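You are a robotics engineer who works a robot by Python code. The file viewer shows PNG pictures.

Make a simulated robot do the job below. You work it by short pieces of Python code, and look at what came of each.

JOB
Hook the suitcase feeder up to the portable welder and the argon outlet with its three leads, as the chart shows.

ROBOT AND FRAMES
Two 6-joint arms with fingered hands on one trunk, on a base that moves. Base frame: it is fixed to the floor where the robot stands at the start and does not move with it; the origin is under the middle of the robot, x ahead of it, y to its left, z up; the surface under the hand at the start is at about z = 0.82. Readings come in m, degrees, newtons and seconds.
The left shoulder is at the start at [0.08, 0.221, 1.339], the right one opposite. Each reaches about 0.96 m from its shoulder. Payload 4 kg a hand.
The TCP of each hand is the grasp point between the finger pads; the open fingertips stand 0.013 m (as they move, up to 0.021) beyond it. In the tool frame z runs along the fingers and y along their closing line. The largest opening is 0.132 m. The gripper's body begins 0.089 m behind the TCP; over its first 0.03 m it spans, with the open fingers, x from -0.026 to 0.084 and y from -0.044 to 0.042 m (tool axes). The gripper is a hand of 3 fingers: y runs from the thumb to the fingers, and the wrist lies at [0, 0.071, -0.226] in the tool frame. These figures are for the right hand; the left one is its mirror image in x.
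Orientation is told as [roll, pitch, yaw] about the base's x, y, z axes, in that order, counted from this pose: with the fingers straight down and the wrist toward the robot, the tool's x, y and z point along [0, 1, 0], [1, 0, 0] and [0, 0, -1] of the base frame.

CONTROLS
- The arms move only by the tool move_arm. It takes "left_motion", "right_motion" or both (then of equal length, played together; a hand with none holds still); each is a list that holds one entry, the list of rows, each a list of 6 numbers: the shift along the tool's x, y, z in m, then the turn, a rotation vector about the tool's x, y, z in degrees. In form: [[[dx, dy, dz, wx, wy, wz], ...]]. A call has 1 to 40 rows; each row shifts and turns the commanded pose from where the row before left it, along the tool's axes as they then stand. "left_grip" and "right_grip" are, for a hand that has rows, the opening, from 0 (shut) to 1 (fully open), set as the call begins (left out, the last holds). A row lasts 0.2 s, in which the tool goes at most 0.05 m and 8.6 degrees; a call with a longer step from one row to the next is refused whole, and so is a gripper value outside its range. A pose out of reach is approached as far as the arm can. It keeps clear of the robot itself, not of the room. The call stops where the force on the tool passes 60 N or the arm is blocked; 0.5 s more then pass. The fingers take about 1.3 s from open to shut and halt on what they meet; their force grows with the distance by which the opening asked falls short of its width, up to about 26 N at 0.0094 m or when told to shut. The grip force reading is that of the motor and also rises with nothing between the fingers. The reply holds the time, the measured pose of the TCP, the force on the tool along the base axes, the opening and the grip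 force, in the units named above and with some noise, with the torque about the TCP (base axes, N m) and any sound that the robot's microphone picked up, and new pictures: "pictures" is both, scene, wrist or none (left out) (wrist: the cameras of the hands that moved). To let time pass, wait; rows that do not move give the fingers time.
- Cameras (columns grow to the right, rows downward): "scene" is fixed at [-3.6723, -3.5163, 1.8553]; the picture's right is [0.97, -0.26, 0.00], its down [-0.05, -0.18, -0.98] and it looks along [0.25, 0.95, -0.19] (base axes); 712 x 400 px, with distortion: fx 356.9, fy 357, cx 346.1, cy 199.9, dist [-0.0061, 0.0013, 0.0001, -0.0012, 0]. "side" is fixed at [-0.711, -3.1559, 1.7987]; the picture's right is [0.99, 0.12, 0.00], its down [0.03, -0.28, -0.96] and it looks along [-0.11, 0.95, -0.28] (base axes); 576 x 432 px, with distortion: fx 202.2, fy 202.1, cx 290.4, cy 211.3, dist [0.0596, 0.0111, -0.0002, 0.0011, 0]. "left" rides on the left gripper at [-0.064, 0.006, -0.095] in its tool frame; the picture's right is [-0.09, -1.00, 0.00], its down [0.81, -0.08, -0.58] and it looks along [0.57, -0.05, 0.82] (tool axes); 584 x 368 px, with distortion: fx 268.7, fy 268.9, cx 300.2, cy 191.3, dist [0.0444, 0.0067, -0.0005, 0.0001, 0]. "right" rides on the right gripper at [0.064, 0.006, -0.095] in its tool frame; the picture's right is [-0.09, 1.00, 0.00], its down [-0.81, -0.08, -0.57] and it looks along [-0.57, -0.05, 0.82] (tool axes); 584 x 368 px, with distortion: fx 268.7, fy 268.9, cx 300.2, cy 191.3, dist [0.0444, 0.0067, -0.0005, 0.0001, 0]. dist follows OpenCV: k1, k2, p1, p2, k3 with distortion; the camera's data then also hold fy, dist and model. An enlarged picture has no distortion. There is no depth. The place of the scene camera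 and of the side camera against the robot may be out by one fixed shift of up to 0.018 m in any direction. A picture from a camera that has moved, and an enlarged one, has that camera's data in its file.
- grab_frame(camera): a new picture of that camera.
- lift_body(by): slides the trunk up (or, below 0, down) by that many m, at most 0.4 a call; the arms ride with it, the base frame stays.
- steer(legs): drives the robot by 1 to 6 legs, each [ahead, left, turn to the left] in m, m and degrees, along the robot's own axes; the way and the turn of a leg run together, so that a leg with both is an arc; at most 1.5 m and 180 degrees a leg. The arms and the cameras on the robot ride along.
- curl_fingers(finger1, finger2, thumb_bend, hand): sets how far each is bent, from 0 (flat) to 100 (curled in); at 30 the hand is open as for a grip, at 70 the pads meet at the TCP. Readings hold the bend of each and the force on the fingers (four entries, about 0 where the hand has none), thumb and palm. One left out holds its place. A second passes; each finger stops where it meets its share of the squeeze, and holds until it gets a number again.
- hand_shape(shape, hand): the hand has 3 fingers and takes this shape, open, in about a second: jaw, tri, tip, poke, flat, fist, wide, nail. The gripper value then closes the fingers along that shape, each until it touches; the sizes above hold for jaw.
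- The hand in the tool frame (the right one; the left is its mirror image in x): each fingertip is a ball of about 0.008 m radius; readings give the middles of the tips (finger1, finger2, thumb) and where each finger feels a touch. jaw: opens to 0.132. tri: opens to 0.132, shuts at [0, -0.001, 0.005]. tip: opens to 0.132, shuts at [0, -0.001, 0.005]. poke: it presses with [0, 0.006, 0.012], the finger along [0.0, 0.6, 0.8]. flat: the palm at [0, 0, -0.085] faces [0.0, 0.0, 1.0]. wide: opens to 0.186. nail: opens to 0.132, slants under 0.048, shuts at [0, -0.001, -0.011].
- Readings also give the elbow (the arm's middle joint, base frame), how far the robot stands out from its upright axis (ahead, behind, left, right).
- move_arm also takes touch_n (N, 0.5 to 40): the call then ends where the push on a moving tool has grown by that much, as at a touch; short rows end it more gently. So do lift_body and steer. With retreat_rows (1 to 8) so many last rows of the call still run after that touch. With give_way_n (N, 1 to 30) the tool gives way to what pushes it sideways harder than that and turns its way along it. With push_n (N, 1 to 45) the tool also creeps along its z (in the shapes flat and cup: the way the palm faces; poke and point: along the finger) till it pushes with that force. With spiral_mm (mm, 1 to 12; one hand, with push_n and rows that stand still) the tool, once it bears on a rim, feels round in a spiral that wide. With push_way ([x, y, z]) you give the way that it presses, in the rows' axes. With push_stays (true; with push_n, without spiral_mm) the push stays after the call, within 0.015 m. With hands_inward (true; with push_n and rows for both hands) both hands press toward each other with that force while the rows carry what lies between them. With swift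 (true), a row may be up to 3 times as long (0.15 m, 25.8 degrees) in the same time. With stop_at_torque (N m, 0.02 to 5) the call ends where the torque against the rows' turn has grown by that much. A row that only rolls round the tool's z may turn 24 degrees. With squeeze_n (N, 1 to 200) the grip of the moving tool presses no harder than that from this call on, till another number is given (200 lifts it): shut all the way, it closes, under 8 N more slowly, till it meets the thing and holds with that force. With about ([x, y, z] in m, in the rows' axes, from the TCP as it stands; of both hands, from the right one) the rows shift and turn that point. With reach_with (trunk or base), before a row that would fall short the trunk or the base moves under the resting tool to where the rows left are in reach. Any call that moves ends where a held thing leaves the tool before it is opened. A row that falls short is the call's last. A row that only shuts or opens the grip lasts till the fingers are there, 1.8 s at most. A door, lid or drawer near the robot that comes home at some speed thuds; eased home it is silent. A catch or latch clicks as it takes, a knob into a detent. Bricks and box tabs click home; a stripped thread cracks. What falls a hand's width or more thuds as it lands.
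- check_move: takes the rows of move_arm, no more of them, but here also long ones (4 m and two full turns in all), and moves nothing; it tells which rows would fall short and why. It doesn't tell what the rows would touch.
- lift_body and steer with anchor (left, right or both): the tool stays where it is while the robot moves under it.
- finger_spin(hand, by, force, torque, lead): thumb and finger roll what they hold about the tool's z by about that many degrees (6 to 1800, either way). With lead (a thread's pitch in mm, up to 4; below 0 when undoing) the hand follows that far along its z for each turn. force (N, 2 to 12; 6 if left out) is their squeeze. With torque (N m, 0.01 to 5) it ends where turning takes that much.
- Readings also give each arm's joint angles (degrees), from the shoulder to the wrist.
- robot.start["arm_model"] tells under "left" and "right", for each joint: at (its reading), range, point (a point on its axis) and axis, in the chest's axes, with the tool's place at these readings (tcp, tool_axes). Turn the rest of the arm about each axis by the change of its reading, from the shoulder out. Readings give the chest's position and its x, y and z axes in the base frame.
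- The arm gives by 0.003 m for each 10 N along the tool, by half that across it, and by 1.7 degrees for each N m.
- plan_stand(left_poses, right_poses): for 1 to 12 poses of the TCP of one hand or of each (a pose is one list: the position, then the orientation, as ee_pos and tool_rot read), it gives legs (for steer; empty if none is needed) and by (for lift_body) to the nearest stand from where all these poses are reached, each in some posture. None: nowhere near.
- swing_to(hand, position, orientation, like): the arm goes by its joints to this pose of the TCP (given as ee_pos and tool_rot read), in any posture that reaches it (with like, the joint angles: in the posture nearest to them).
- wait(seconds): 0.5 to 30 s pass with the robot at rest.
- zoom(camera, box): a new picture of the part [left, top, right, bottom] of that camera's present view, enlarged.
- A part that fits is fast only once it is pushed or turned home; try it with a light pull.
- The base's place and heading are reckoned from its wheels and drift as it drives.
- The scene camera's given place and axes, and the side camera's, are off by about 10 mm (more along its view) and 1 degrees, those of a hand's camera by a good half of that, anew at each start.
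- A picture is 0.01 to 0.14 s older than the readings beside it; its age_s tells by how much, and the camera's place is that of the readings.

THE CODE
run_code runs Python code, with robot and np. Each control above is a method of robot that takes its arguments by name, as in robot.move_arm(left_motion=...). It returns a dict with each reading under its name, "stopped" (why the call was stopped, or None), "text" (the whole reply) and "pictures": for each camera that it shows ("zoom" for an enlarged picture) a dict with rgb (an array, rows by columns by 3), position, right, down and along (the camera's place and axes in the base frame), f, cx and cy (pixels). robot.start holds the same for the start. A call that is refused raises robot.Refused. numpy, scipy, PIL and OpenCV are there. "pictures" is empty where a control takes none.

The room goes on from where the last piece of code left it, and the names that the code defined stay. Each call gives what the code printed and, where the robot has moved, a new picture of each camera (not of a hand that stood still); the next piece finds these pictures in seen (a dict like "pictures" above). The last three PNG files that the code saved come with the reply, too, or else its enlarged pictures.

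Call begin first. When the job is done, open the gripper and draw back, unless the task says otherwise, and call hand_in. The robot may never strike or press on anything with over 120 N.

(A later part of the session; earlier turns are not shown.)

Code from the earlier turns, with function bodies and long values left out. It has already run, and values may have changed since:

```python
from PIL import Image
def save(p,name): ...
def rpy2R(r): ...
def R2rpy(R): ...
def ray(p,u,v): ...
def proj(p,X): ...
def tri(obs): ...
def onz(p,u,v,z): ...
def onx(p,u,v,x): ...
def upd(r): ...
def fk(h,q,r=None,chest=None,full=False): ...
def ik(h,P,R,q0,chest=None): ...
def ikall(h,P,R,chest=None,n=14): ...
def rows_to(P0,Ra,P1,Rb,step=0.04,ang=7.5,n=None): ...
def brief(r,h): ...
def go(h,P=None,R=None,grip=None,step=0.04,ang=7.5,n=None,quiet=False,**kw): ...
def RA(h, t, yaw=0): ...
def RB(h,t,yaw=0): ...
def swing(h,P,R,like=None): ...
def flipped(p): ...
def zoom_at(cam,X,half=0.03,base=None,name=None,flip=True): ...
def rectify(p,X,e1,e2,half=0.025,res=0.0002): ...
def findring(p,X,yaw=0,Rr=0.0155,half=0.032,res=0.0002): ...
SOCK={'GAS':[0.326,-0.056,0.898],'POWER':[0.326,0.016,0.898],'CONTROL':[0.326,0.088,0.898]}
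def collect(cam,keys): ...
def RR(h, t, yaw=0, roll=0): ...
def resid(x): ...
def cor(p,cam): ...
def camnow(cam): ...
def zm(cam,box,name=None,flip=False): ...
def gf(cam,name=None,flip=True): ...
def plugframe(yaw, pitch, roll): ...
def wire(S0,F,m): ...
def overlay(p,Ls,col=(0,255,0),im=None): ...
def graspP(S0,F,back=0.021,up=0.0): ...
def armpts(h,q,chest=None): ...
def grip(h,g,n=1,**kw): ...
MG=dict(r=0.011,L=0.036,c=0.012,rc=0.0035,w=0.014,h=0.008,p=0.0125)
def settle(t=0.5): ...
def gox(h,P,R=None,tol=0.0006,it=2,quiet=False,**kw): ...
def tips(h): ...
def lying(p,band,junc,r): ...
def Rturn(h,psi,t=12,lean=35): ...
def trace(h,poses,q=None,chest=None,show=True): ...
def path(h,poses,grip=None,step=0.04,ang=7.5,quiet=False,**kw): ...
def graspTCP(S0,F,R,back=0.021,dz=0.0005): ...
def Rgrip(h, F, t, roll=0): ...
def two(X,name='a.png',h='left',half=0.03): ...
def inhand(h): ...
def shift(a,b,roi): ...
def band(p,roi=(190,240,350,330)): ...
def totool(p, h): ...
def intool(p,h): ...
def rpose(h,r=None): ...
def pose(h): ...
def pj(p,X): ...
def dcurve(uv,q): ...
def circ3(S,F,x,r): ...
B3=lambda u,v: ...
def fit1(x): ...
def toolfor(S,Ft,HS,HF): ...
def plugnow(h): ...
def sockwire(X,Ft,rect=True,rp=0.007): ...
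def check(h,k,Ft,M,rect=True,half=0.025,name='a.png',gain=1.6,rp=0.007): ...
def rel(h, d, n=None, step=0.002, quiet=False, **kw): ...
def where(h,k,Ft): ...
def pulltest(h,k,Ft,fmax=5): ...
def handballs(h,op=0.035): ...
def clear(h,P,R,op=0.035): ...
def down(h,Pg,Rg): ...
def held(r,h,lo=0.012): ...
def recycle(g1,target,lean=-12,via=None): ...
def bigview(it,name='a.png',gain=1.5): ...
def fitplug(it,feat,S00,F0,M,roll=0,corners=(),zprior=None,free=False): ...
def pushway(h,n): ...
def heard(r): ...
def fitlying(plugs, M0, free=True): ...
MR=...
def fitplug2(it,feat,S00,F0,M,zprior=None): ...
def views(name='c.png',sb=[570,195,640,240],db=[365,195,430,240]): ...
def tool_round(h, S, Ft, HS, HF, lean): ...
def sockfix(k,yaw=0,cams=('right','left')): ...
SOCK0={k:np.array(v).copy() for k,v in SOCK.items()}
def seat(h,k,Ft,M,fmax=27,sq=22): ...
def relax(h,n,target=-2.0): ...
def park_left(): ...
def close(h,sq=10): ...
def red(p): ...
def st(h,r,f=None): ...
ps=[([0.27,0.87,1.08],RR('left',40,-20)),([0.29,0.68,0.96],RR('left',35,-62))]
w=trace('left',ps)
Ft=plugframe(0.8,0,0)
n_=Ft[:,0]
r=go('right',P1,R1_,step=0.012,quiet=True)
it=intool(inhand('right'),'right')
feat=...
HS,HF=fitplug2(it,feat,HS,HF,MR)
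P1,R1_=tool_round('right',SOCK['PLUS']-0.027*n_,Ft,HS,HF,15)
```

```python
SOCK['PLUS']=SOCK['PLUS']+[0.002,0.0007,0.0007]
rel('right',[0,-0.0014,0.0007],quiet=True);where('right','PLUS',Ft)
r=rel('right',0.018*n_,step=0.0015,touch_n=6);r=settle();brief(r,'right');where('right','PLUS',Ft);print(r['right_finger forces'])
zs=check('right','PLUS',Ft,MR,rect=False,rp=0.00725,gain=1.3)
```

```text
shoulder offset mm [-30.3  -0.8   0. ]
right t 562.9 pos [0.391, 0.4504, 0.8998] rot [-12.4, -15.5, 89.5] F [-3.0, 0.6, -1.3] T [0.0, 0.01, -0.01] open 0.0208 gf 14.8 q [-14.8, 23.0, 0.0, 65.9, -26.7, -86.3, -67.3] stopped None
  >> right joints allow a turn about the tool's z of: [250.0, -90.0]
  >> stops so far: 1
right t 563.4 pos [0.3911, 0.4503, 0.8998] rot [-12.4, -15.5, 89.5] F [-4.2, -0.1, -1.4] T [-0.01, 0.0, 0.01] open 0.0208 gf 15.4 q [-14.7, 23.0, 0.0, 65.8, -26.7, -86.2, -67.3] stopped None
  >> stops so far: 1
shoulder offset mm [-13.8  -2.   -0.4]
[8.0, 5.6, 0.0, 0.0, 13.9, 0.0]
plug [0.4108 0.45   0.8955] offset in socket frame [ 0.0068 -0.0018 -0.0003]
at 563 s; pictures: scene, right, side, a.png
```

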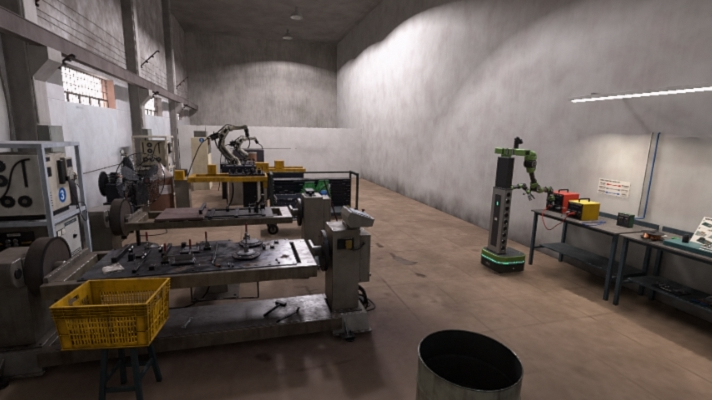

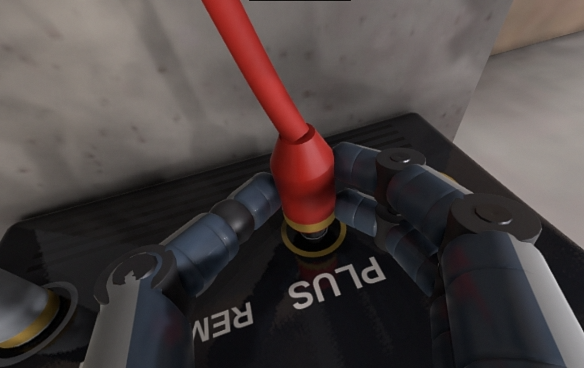

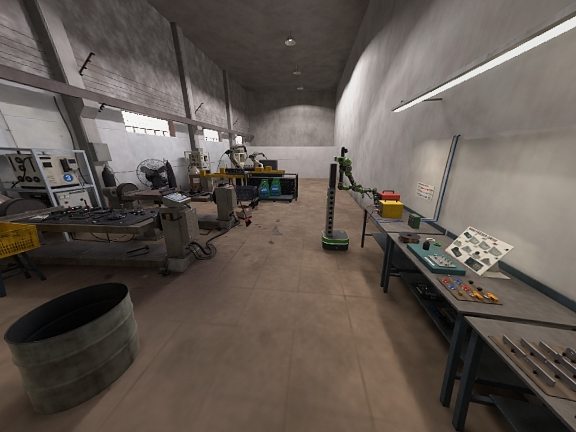

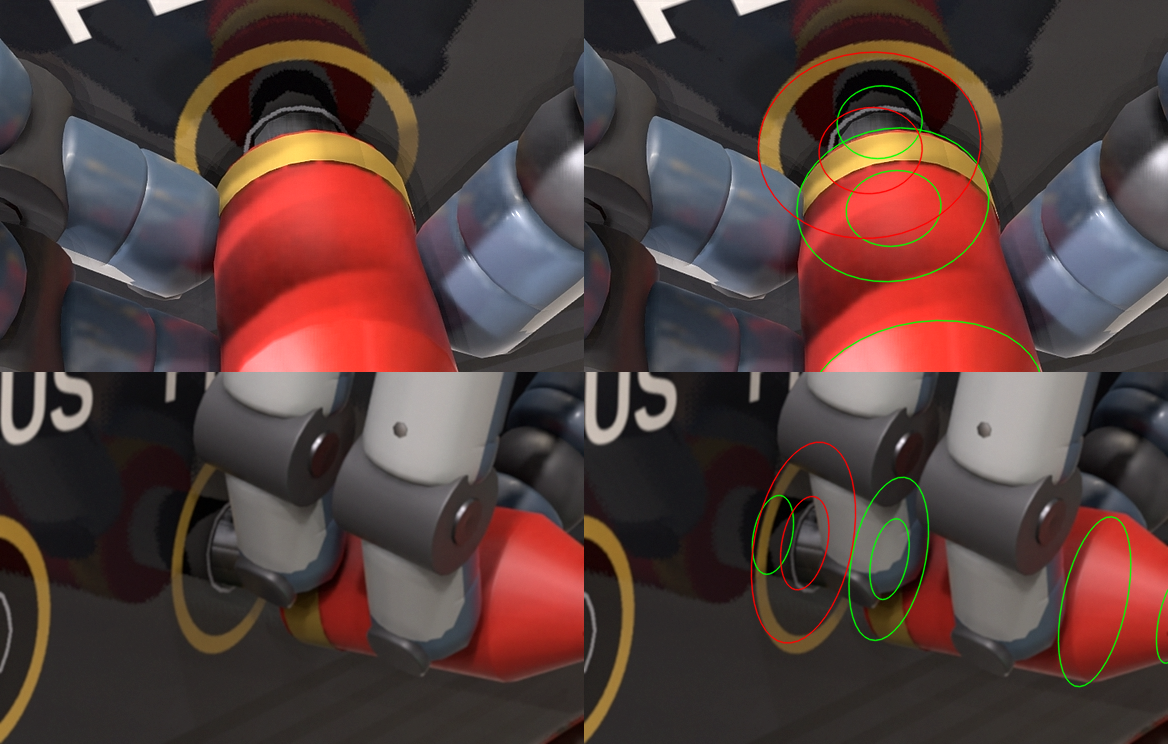

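```python
r=seat('right','PLUS',Ft,MR,fmax=11.5)
def regrip(h,k,Ft,back=0.0045,op=0.22):
    global HS
    n=Ft[:,0];relax(h,n);o0=where(h,k,Ft)
    r=grip(h,op);rel(h,-back*n,step=0.001,quiet=True);o1=where(h,k,Ft)
    r=grip(h,0.0,n=5,squeeze_n=22);print(r[h+'_opening'],r[h+'_finger forces'],r[h+'_contact_force'])
    HS=HS+back*HF[:,0]
if not heard(r):
    regrip('right','PLUS',Ft)
    r=seat('right','PLUS',Ft,MR,fmax=24)
zs=check('right','PLUS',Ft,MR,rect=False,rp=0.00725,gain=1.3)
```

```text
[-5.8 -0.2 -1.1] [0.0, 0.03, 0.01] 0.0208 [8.1, 5.5] [] None shoulder offset mm [-13.6  -2.1   0.7]
[-4.4  0.2 -1. ] [0.0, 0.0, 0.05] 0.0211 [11.3, 9.2] [] None shoulder offset mm [-9.4 -1.5  0.2]
[-4.5 -0.2 -0.2] [0.04, 0.01, 0.03] 0.0211 [11.3, 9.1] [] None shoulder offset mm [-8.  -1.  -0.3]
[-6.5 -0.9 -1.4] [0.0, 0.0, 0.01] 0.0211 [11.3, 9.3] [] None shoulder offset mm [-7.1 -1.6  0.2]
[-8.5 -0.2 -0.5] [0.03, 0.02, 0.01] 0.0211 [11.4, 9.3] [] None shoulder offset mm [-6.3 -0.6 -1.1]
[-13.2  -0.4  -1.3] [-0.04, 0.02, 0.03] 0.0215 [11.5, 9.6] [] None shoulder offset mm [-6.4 -2.4  0. ]
relaxed [-2.5, 2.0, -1.7] [11.3, 9.8, 0.0, 0.1, 20.0, 0.0]
shoulder offset mm [-5.3 -1.4  0.3]
shoulder offset mm [-9.3 -3.1  0.3]
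0.0213 [10.7, 9.5, 0.0, 0.0, 20.2, 0.0] [0.5, -0.1, 0.2]
[-1.9 -0.2  0.6] [0.02, 0.02, -0.02] 0.0213 [10.9, 9.6] [] None shoulder offset mm [-4.8 -3.1 -0.3]
[-6.3 -0.2 -0.2] [-0.02, 0.01, 0.01] 0.0213 [10.8, 9.6] [] None shoulder offset mm [-3.4 -2.2  0.3]
[-11.9   0.9   0.5] [0.0, -0.01, -0.01] 0.0214 [11.3, 10.5] [] None shoulder offset mm [-4.1 -1.3 -0.9]
[-13.1   0.9   0.8] [0.0, 0.04, 0.08] 0.0213 [11.3, 11.5] [] None shoulder offset mm [-3.8 -1.7 -1. ]
[-17.1   0.1   0.1] [-0.01, 0.04, 0.05] 0.0213 [11.3, 11.3] [] None shoulder offset mm [-1.9 -2.2 -0.1]
[-12.    1.    0.1] [-0.02, -0.02, 0.02] 0.0213 [11.3, 10.8] [] None shoulder offset mm [ 2.1 -2.5 -0.4]
[-13.   -0.3   0.7] [0.01, -0.01, 0.07] 0.0211 [10.6, 11.8] ['heard: snap'] None shoulder offset mm [ 3.3 -1.7  0.2]
plug [0.4279 0.4505 0.8961] offset in socket frame [ 0.0239 -0.0015  0.0001]
at 581 s; pictures: scene, right, side, a.png
```

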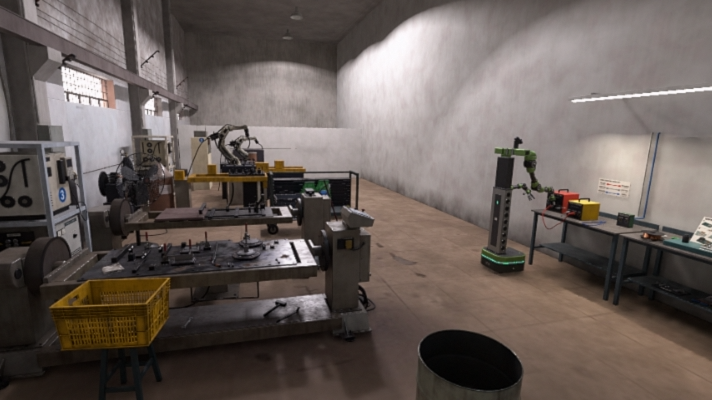

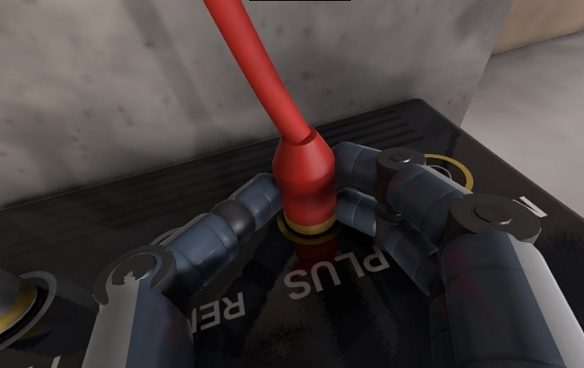

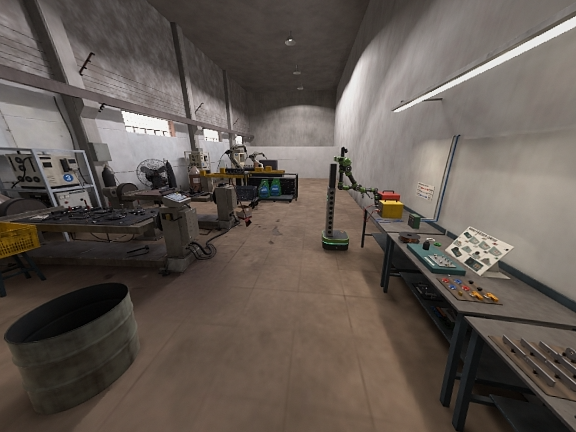

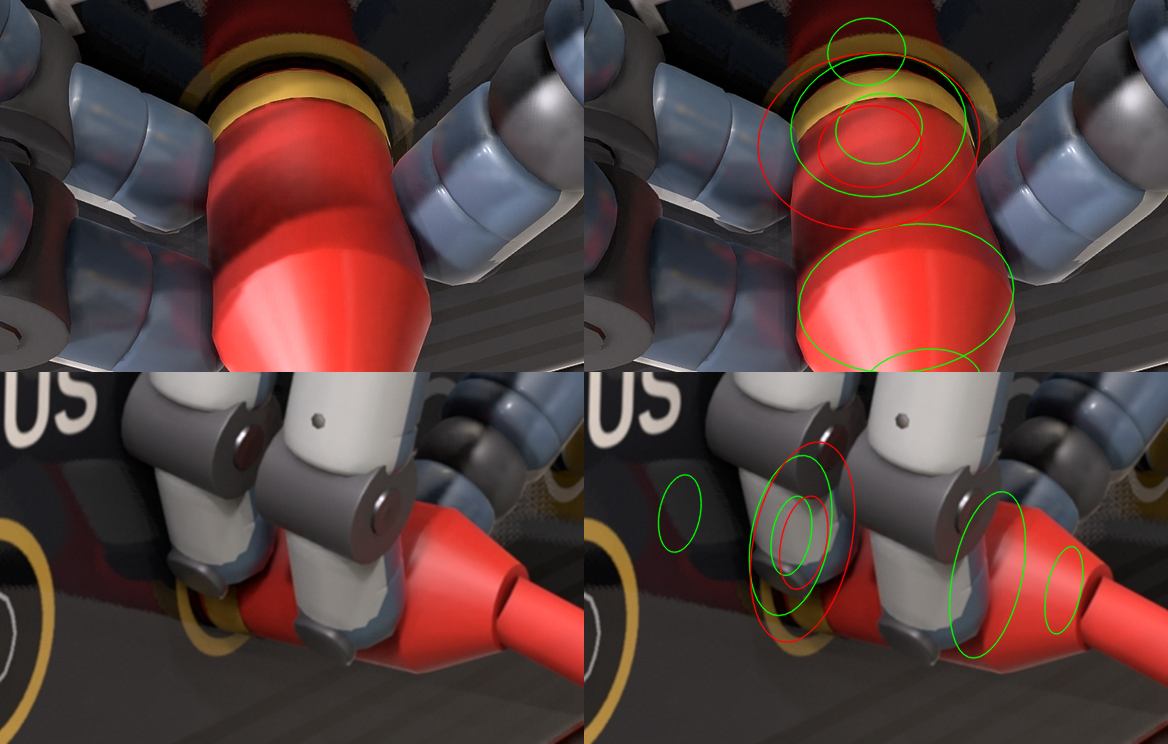

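```python
r=rel('right',0.0015*n_,step=0.001,quiet=True);print(r['right_contact_force'],r['right_finger forces'],heard(r))
r=pulltest('right','PLUS',Ft,fmax=7.5)
rel('right',0.002*n_,quiet=True)
r=grip('right',0.27);print(r['right_contact_force'])
P,R=pose('right')
go('right',P-0.04*R[:,2]-0.008*n_,R,step=0.01,quiet=True)
go('right',[0.35,0.385,0.98],RR('right',8,0),grip=1.0);settle()
SOCK['FEEDER']=SOCK0['FEEDER']+[0.0055,-0.0055,0]
za=zoom_at('right',SOCK['FEEDER']-[0.01,0,0],half=0.025);zb=zoom_at('right',SOCK['PLUS']-[0.01,0,0],half=0.025)
zc=zoom_at('left',SOCK['PLUS']-[0.01,0,0],half=0.025)
Image.fromarray(np.clip(np.vstack([z['rgb'] for z in (za,zb,zc)])*1.4,0,255).astype(np.uint8)).save('a.png')
```

```text
[-15.4, 0.2, 0.4] [10.8, 13.5, 0.0, 0.0, 20.4, 0.1] []
-17.1 shoulder offset mm [ 3.6 -1.9 -0.2]
-11.4 shoulder offset mm [ 3.6 -2.3 -0.6]
-4.9 shoulder offset mm [ 3. -2.  1.]
-3.1 shoulder offset mm [ 3.1 -1.7  0.2]
5.7 shoulder offset mm [ 3.  -1.6  0.4]
pull [6.8, -1.1, -0.5]
[0.6, -0.7, 0.8]
right t 594.3 pos [0.35, 0.3866, 0.9827] rot [-7.5, -0.4, 90.0] F [0.2, -0.6, 0.4] T [0.02, 0.02, 0.01] open 0.1316 gf 0.1 q [-15.0, 18.9, 0.0, 84.5, -41.4, -104.2, -82.2] stopped None
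  >> right joints allow a turn about the tool's z of: [20.0, -90.0]
  >> stops so far: 1
at 595 s; pictures: scene, right, side, a.png
```

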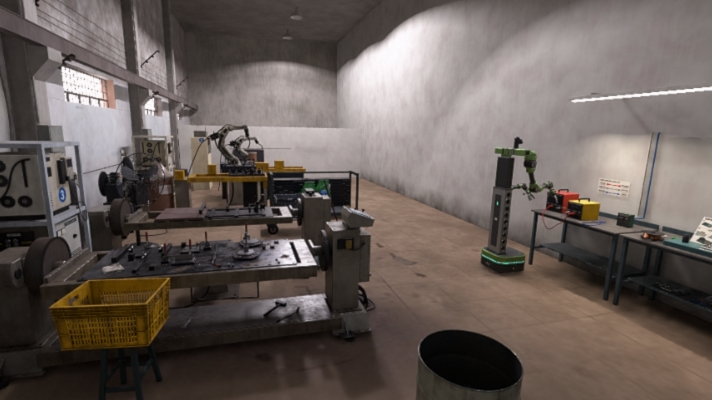

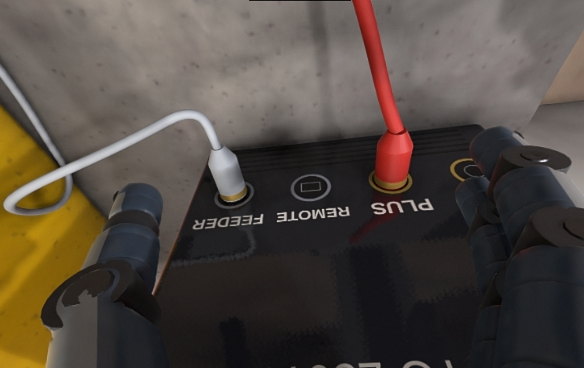

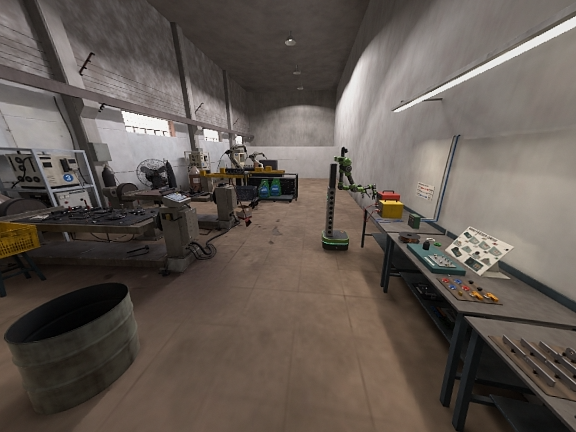

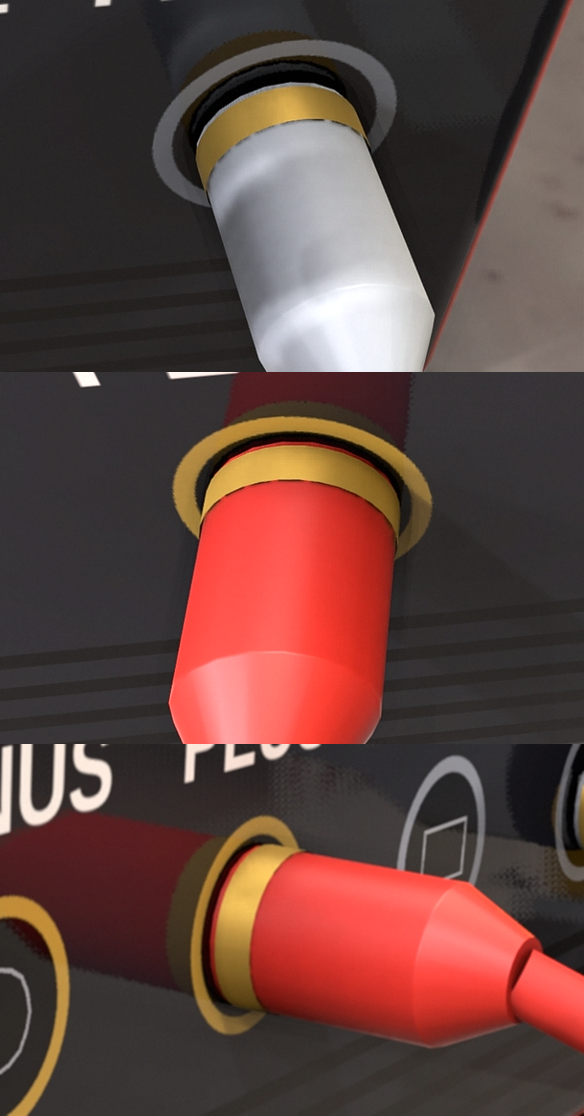

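```python
sockfix('REMOTE',1.0,cams=('right',))
z=zoom_at('right',SOCK['REMOTE'],half=0.035);o,_=findring(z,SOCK['REMOTE'],yaw=1.0);d=o['X']-z['position'];Xr=z['position']+d*0.0312/np.mean(o['d']);print(Xr)
SOCK['FEEDER']=Xr+SOCK0['FEEDER']-SOCK0['REMOTE']
Ft=plugframe(1.0,0,0);n_=Ft[:,0]
za=zoom_at('right',SOCK['FEEDER']-[0.02,0,0],half=0.035)
im=overlay(za,wire(SOCK['FEEDER']-0.0015*n_,Ft,MG)[:3]);im=overlay(za,sockwire(SOCK['FEEDER'],Ft)[:1],col=(255,0,0),im=im)
Image.fromarray(im).save('a.png')
Rg=Rgrip('right',Ft,15,0);Pg=graspTCP(SOCK['FEEDER']-0.0015*n_,Ft,Rg,back=0.021,dz=0)
print(Pg,clear('right',Pg,Rg));trace('right',[(Pg,Rg)])
```

```text
right REMOTE on plane [ 0.1 -5.8  6.1] dia [0.0302 0.0304] n 72 0.69 by size [ 4.7 -5.9  1. ]
[0.4242 0.3854 0.8961]
[0.4004 0.3186 0.9008] [(-0.0044, 0, 'welder'), (-0.0037, 1, 'welder'), (0.0021, 2, 'welder')]
[0.4   0.319 0.901] [ -7.  21.  66. -42. -81. -74.] 0.0 el [0.   0.35 1.17] wr [0.341 0.388 1.119]
at 595 s; pictures: a.png
```

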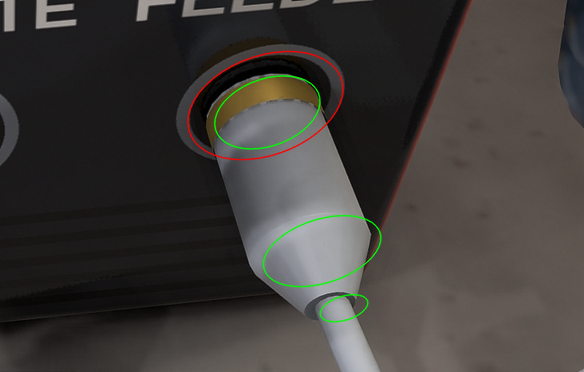

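```python
SOCK['FEEDER']=SOCK['FEEDER']+[0,0.0015,0]
Pg=graspTCP(SOCK['FEEDER']-0.0015*n_,Ft,Rg,back=0.021,dz=0)
r=go('right',Pg-0.04*Rg[:,2],Rg,grip=0.3,step=0.015,quiet=True)
r=gox('right',Pg,Rg,step=0.005,touch_n=4)
P,R=pose('right');HS=R.T@(SOCK['FEEDER']-0.0015*n_-P);HF=R.T@Ft;print(HS)
it=intool(inhand('right'),'right');Image.fromarray(overlay(it,wire(HS,HF,MG)[:3])).save('a.png')
```

```text
right t 601.2 pos [0.4003, 0.3222, 0.902] rot [-14.9, 0.2, 91.0] F [-0.8, 0.5, 0.2] T [-0.03, -0.01, 0.03] open 0.039 gf 0.1 q [-7.3, 20.3, 0.0, 68.1, -42.2, -81.7, -74.1] stopped None
  >> right joints allow a turn about the tool's z of: [260.0, -80.0]
  >> stops so far: 1
[-0.0185 -0.0001  0.0108]
at 601 s; pictures: scene, right, side, a.png
```

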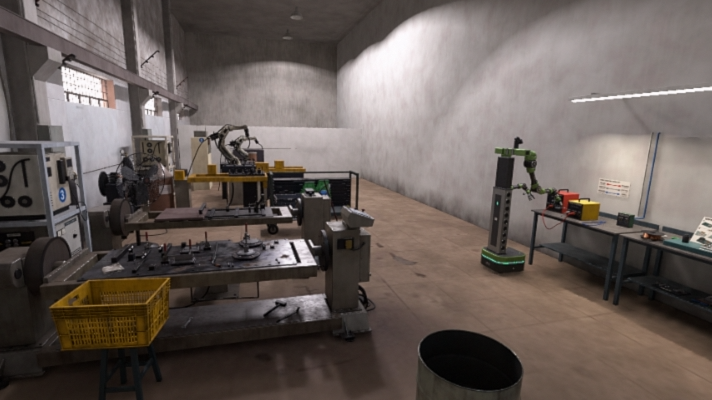

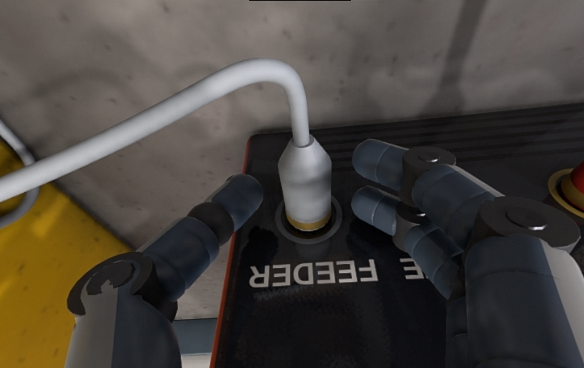

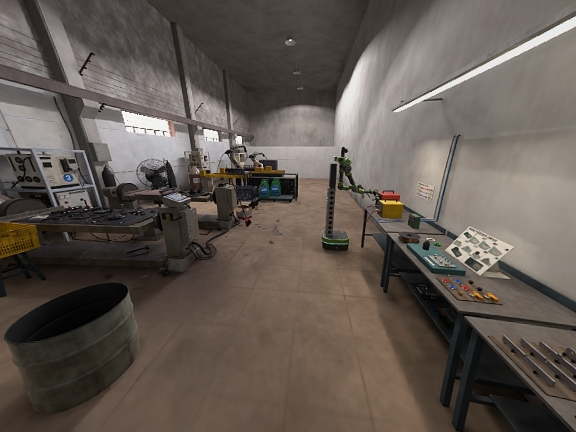

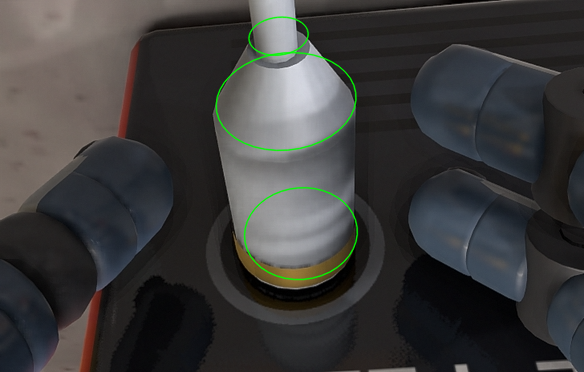

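```python
rel('right',[0,0,0.0008],quiet=True)
r=grip('right',0.0,n=7,squeeze_n=12);print(r['right_opening'],r['right_finger forces'],r['right_contact_force'])
r=grip('right',0.0,n=3,squeeze_n=20);print(r['right_opening'],r['right_finger forces'],r['right_contact_force'])
ia=zoom_at('right',SOCK['FEEDER'],half=0.02)
r=seat('right','FEEDER',Ft,MG,fmax=17,sq=20)
ib=zoom_at('right',SOCK['FEEDER'],half=0.02)
r=pulltest('right','FEEDER',Ft,fmax=7.5)
ic=zoom_at('right',SOCK['FEEDER'],half=0.02)
Image.fromarray(np.clip(np.vstack([z['rgb'] for z in (ia,ib,ic)])*1.6,0,255).astype(np.uint8)).save('a.png')
```

```text
0.017 [5.6, 4.5, 0.0, 0.0, 11.0, 0.0] [-0.6, -0.8, 0.0]
0.017 [9.7, 8.1, 0.0, 0.0, 18.5, 0.0] [1.0, -0.5, 0.2]
[-2.9  0.  -0.2] [-0.01, 0.0, -0.03] 0.017 [9.7, 7.9] [] None shoulder offset mm [-3.8 -0.1 -0.3]
[-7.7 -0.6  0. ] [0.02, 0.02, -0.02] 0.017 [10.1, 8.6] [] None shoulder offset mm [-2.2  0.6 -0.4]
[-12.2   0.1   1.5] [0.01, 0.01, -0.02] 0.017 [10.6, 9.6] [] None shoulder offset mm [-2.   0.5 -0.8]
[-12.9  -0.7   0.8] [-0.01, 0.02, -0.04] 0.017 [10.4, 8.7] [] None shoulder offset mm [-0.4  0.6 -1. ]
[-16.   -0.9   1.4] [0.02, 0.02, -0.02] 0.017 [10.1, 9.2] [] None shoulder offset mm [-0.2 -0.8  0.6]
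[-19.4  -0.9   2.8] [0.04, 0.06, 0.03] 0.0171 [9.8, 10.2] [] None shoulder offset mm [ 0.1 -0.9  0.3]
-20.4 shoulder offset mm [ 0.1 -1.2  0.3]
-15.8 shoulder offset mm [ 0.1 -1.7 -0.1]
-9.0 shoulder offset mm [-0.5  0.9 -0.9]
-1.9 shoulder offset mm [-1.2 -0.5  0.3]
1.3 shoulder offset mm [-1.  -0.9  0.6]
6.1 shoulder offset mm [-1.1 -1.   0.7]
5.9 shoulder offset mm [-1.3 -0.8  0.9]
pull [8.5, -1.7, -0.6]
at 620 s; pictures: scene, right, side, a.png
```

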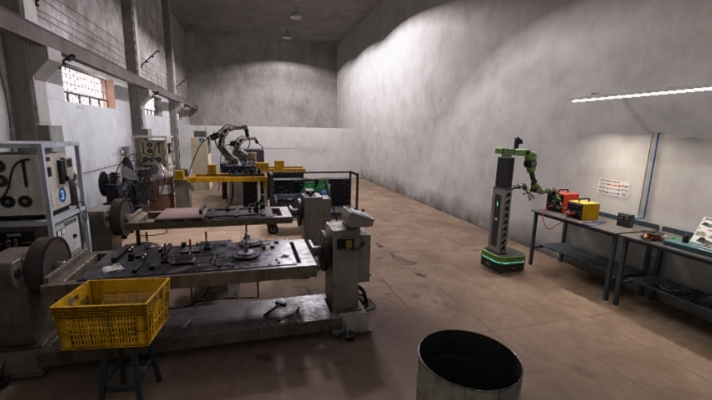

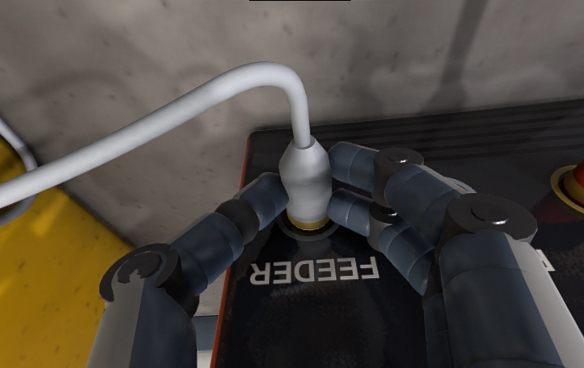

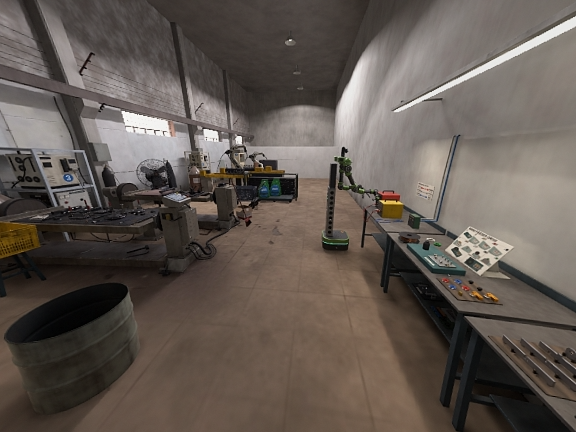

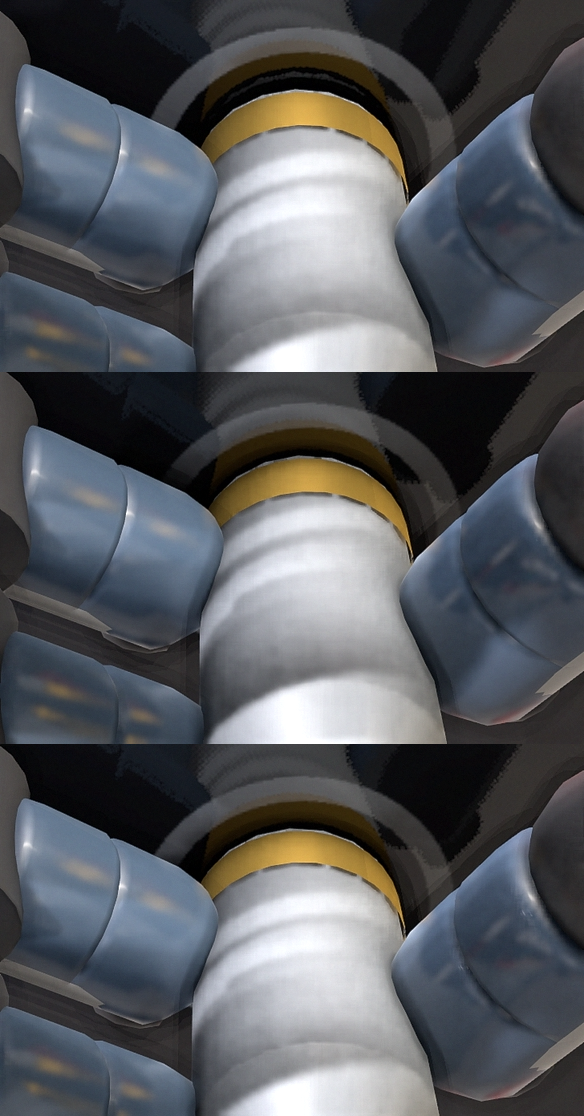

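```python
rel('right',0.002*n_,quiet=True)
r=grip('right',0.27);print(r['right_contact_force'])
P,R=pose('right')
go('right',P-0.045*R[:,2]-0.004*n_,R,step=0.01,quiet=True)
SOCK['PLUS']=SOCK['FEEDER']+SOCK0['PLUS']-SOCK0['FEEDER']+[0,-0.0005,0.0003]
Pg=graspTCP(SOCK['PLUS']-0.001*n_,Ft,Rg,back=0.0235,dz=0)
r=go('right',Pg-0.045*Rg[:,2],Rg,grip=0.32,step=0.02,quiet=True)
r=gox('right',Pg,Rg,step=0.005,touch_n=4)
P,R=pose('right');HS=R.T@(SOCK['PLUS']-0.001*n_-P);HF=R.T@Ft;print(HS)
it=intool(inhand('right'),'right');Image.fromarray(overlay(it,wire(HS,HF,MR)[:3])).save('a.png')
```

```text
[0.4, 0.2, 0.1]
right t 630.3 pos [0.396, 0.4525, 0.8999] rot [-15.0, 0.0, 91.3] F [0.7, -0.1, 0.8] T [0.0, 0.03, -0.02] open 0.0428 gf 0.1 q [-21.4, 25.8, 0.0, 59.2, -42.1, -88.3, -61.3] stopped None
  >> right joints allow a turn about the tool's z of: [250.0, -100.0]
  >> stops so far: 1
[-0.0226 -0.0001  0.0101]
at 630 s; pictures: scene, right, side, a.png
```

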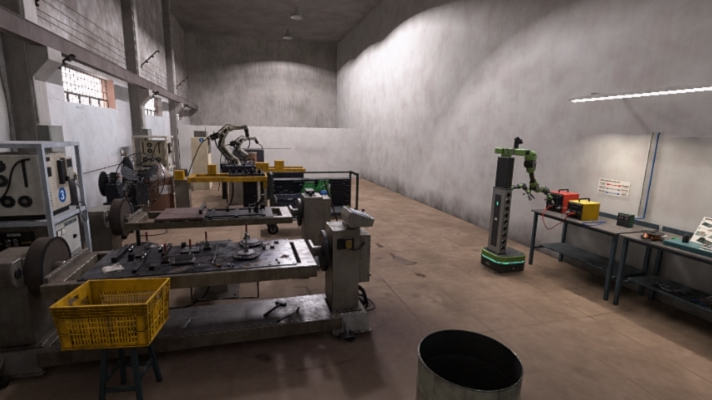

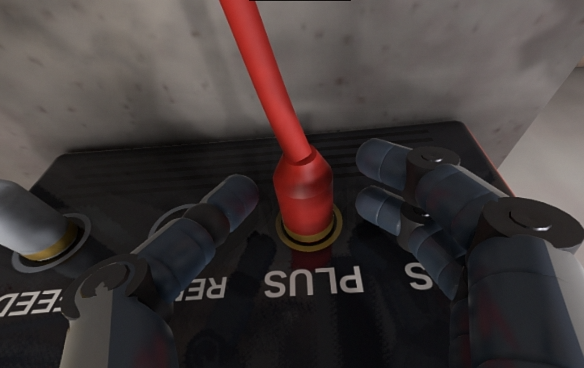

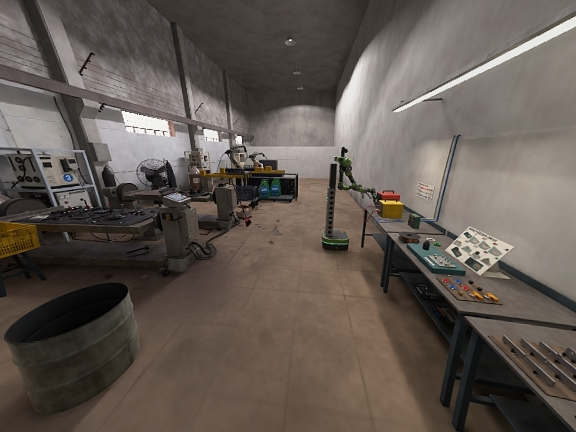

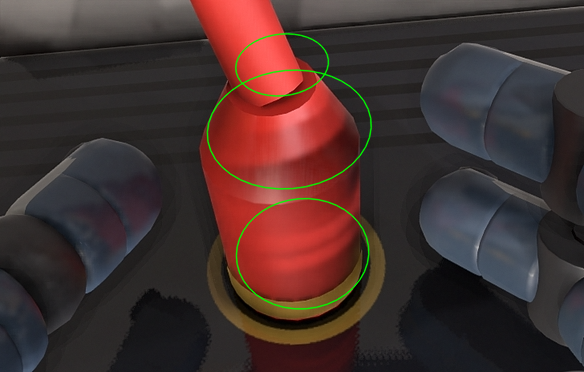

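```python
rel('right',[0.0022,-0.001,0.001],quiet=True)
r=grip('right',0.0,n=7,squeeze_n=12);print(r['right_opening'],r['right_finger forces'],r['right_contact_force'])
r=grip('right',0.0,n=3,squeeze_n=20);print(r['right_opening'],r['right_finger forces'],r['right_contact_force'])
ia=zoom_at('right',SOCK['PLUS'],half=0.02)
r=seat('right','PLUS',Ft,MR,fmax=18,sq=20)
ib=zoom_at('right',SOCK['PLUS'],half=0.02)
relax('right',n_,target=0)
r=grip('right',0.29);print(r['right_contact_force'])
ic=zoom_at('right',SOCK['PLUS'],half=0.02)
Image.fromarray(np.clip(np.vstack([z['rgb'] for z in (ia,ib,ic)])*1.6,0,255).astype(np.uint8)).save('a.png')
P,R=pose('right')
go('right',P-0.05*R[:,2]-0.004*n_,R,step=0.01,quiet=True)
```

```text
0.0225 [5.5, 4.6, 0.0, 0.0, 9.4, 0.1] [-0.3, 1.4, 0.3]
0.0227 [9.2, 8.0, 0.0, 0.0, 16.4, 0.0] [1.1, 0.8, -1.3]
[-3.3 -1.8  0.3] [-0.01, 0.01, -0.02] 0.0227 [9.3, 7.3] [] None shoulder offset mm [ 1.2 -1.1 -0.8]
[-6.7 -1.6  0.3] [0.03, 0.07, -0.01] 0.0227 [9.3, 7.9] [] None shoulder offset mm [ 2.3 -1.3  0.6]
[-11.7  -0.9  -0.2] [0.01, 0.05, 0.01] 0.0228 [9.8, 8.4] [] None shoulder offset mm [ 4.  -1.6 -0.7]
[-14.5   0.1   1. ] [-0.04, 0.02, 0.01] 0.0231 [9.7, 8.7] [] None shoulder offset mm [ 4.4 -1.6 -0.9]
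[-19.   -0.5   1.2] [0.02, 0.09, 0.01] 0.023 [10.1, 9.2] [] None shoulder offset mm [ 3.4 -1.9 -1. ]
relaxed [4.0, -0.4, -0.6] [9.5, 8.5, 0.0, 0.0, 18.5, 0.1]
[-0.3, -0.3, 1.4]
at 647 s; pictures: scene, right, side, a.png
```

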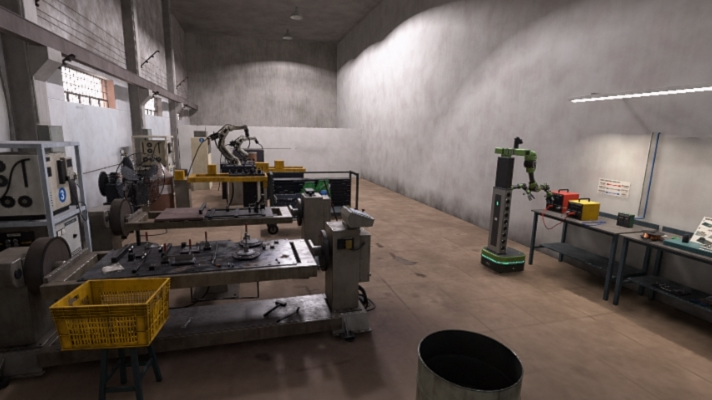

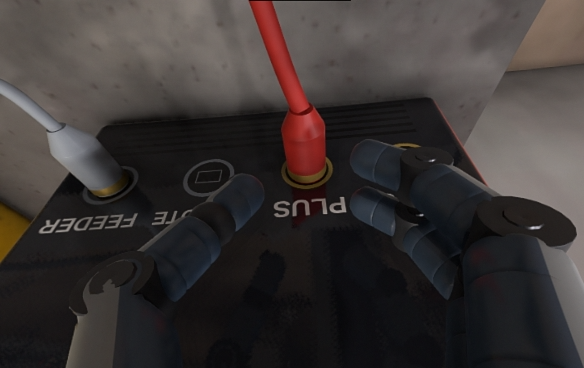

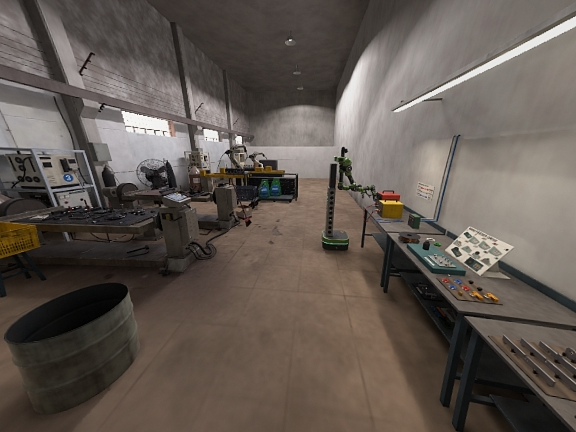

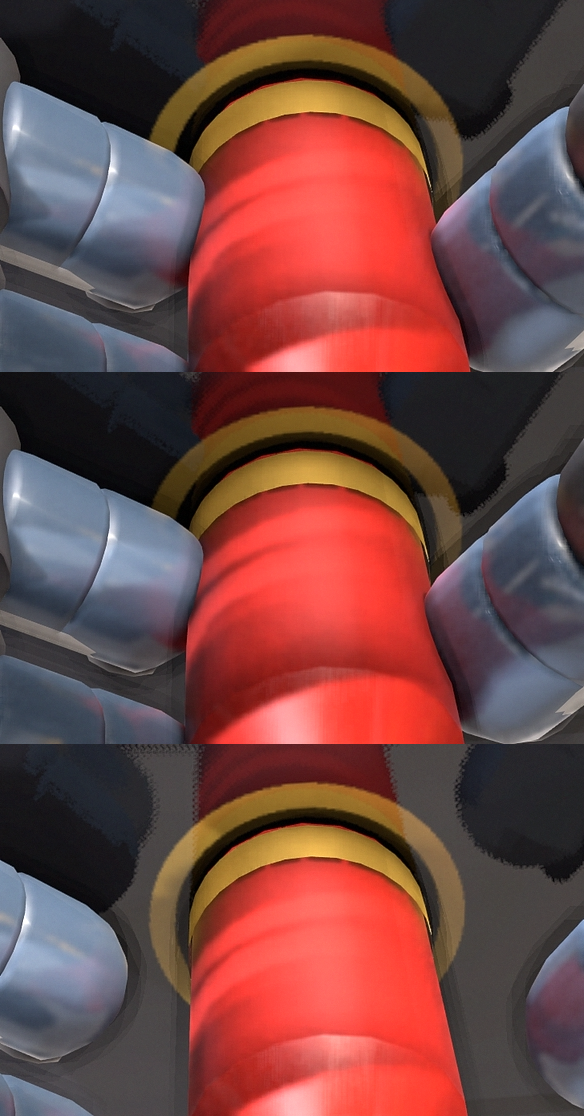

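```python
go('right',[0.27,0.36,1.05],RR('right',20,5),grip=0.8,quiet=True)
go('left',[0.25,0.72,1.02],RR('left',38,-45),quiet=True)
park_left()
r=upd(robot.steer(legs=[[-0.15,0,0],[0,-0.68,0],[0.25,0,0]]));brief(r,'right');print(r['robot x, y, heading'])
go('right',[0.50,-0.23,0.93],RR('right',3,20),grip=0.9);settle()
gf('right','b.png');views()
```

```text
9.986365273019524e-10 [0.3351 1.0714 1.2269]
right t 659.7 pos [0.365, -0.2984, 1.0514] rot [-20.1, 0.3, 95.0] F [1.0, 0.2, 1.0] T [0.03, -0.02, 0.01] open 0.1064 gf 0.1 q [-15.9, 0.5, 0.0, 118.0, -44.7, -103.2, -87.9] stopped None
  >> stops so far: 1
[-0.1441, -0.1144, 0.5]
right t 661.4 pos [0.4992, -0.2286, 0.9261] rot [-3.0, 0.0, 110.2] F [0.6, -0.2, -0.2] T [0.01, 0.01, 0.02] open 0.1178 gf 0.1 q [-17.4, 27.8, 0.0, 61.8, -40.0, -85.9, -89.5] stopped None
  >> right joints allow a turn about the tool's z of: [80.0, -70.0]
  >> stops so far: 1
at 662 s; pictures: scene, right, left, side, b.png, c.png
```

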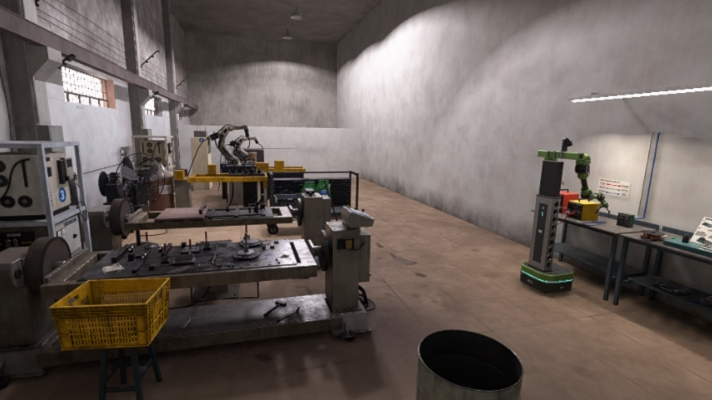

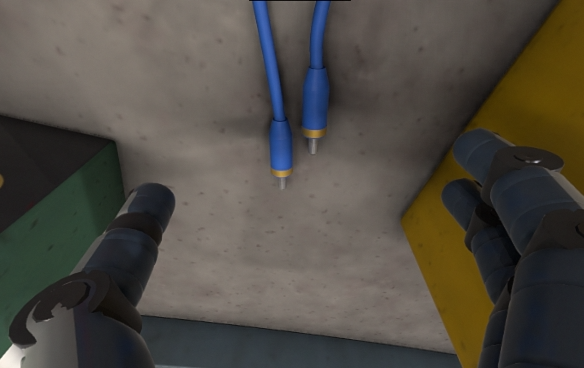

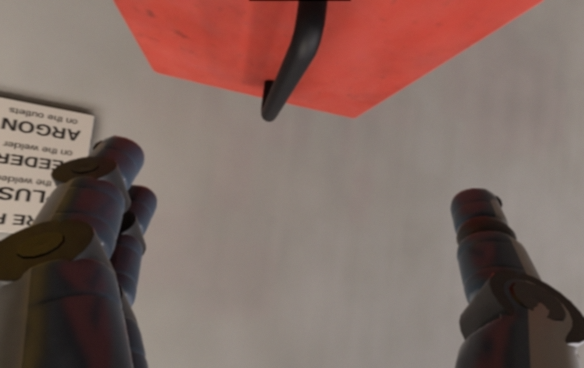

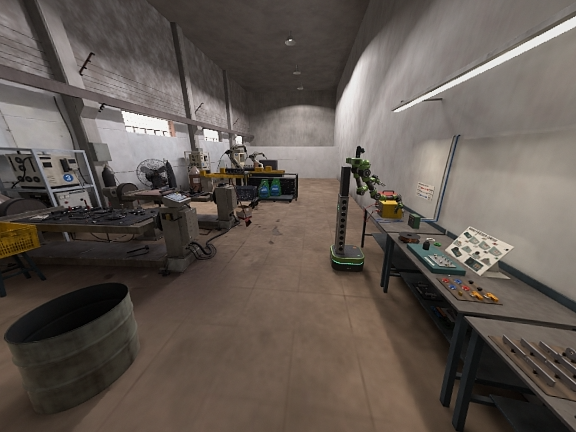

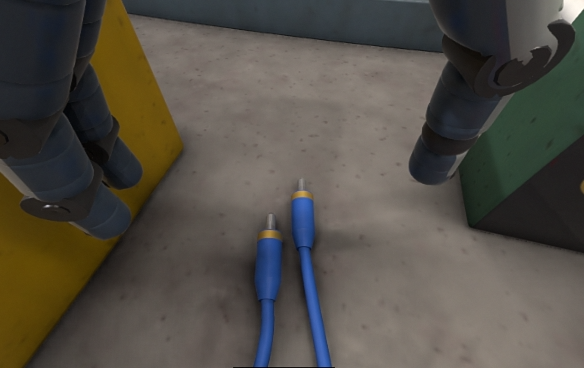

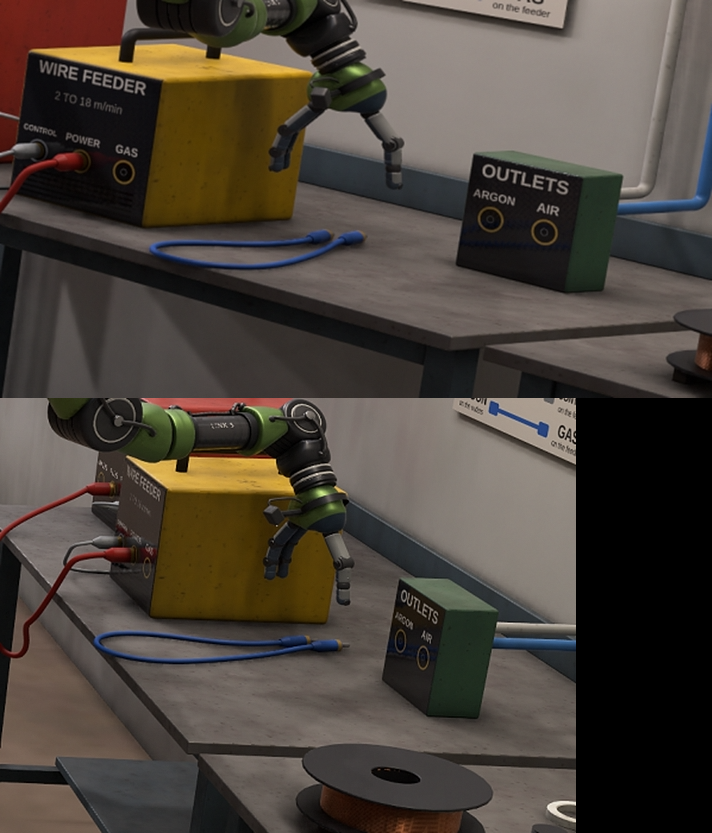

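```python
RT=gf('right');Xb=onz(RT,285,240,0.83);print(Xb,'feeder corner',onz(RT,183,150,0.8205),'outlet corner',onz(RT,471,229,0.8205))
Ba=zoom_at('right',Xb,half=0.052,name='a.png')
go('right',[0.45,-0.255,0.90],RR('right',12,25),grip=0.9,quiet=True);settle()
Bb=zoom_at('right',Xb,half=0.04,name='b.png')
```

```text
[ 0.5169 -0.2273  0.83  ] feeder corner [ 0.5894 -0.1039  0.8205] outlet corner [ 0.5672 -0.3644  0.8205]
at 664 s; pictures: scene, right, side, a.png, b.png
```

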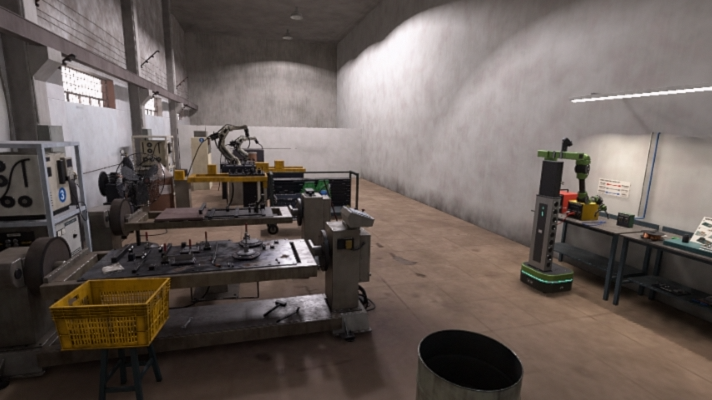

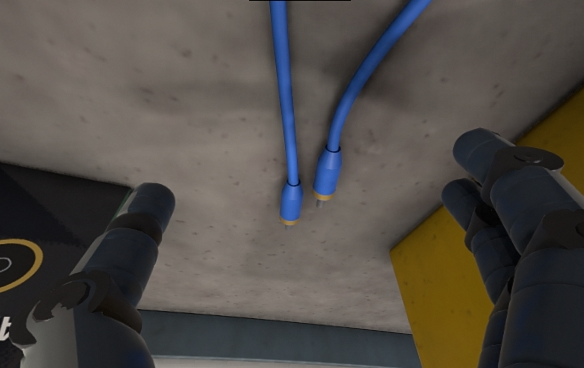

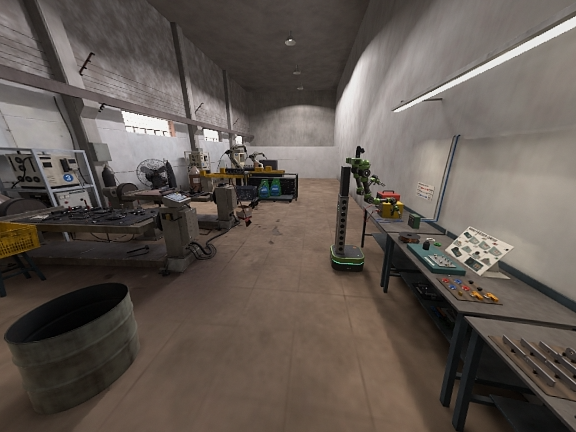

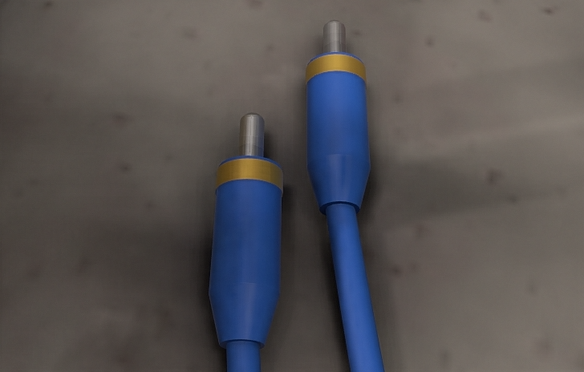

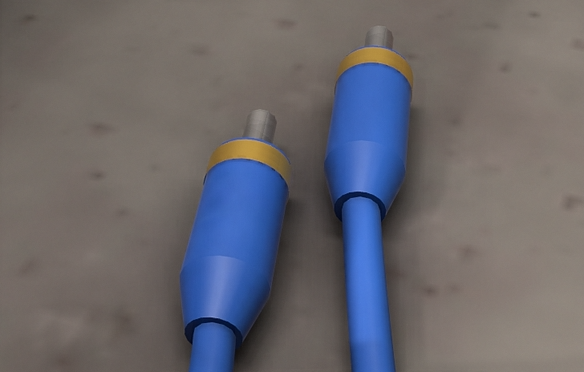

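```python
import inspect
print(MG,MR)
gf('right','a.png')
```

```text
{'r': 0.01055, 'L': 0.0341, 'c': 0.0119, 'rc': 0.0041, 'w': 0.014, 'h': 0.008, 'p': 0.012} {'r': 0.012543496164849427, 'L': 0.034058795332988424, 'c': 0.01235989960635238, 'rc': 0.006494441988866663, 'rp': 0.006205239923685172, 'p': 0.020631871446407376}
at 664 s; pictures: a.png
```

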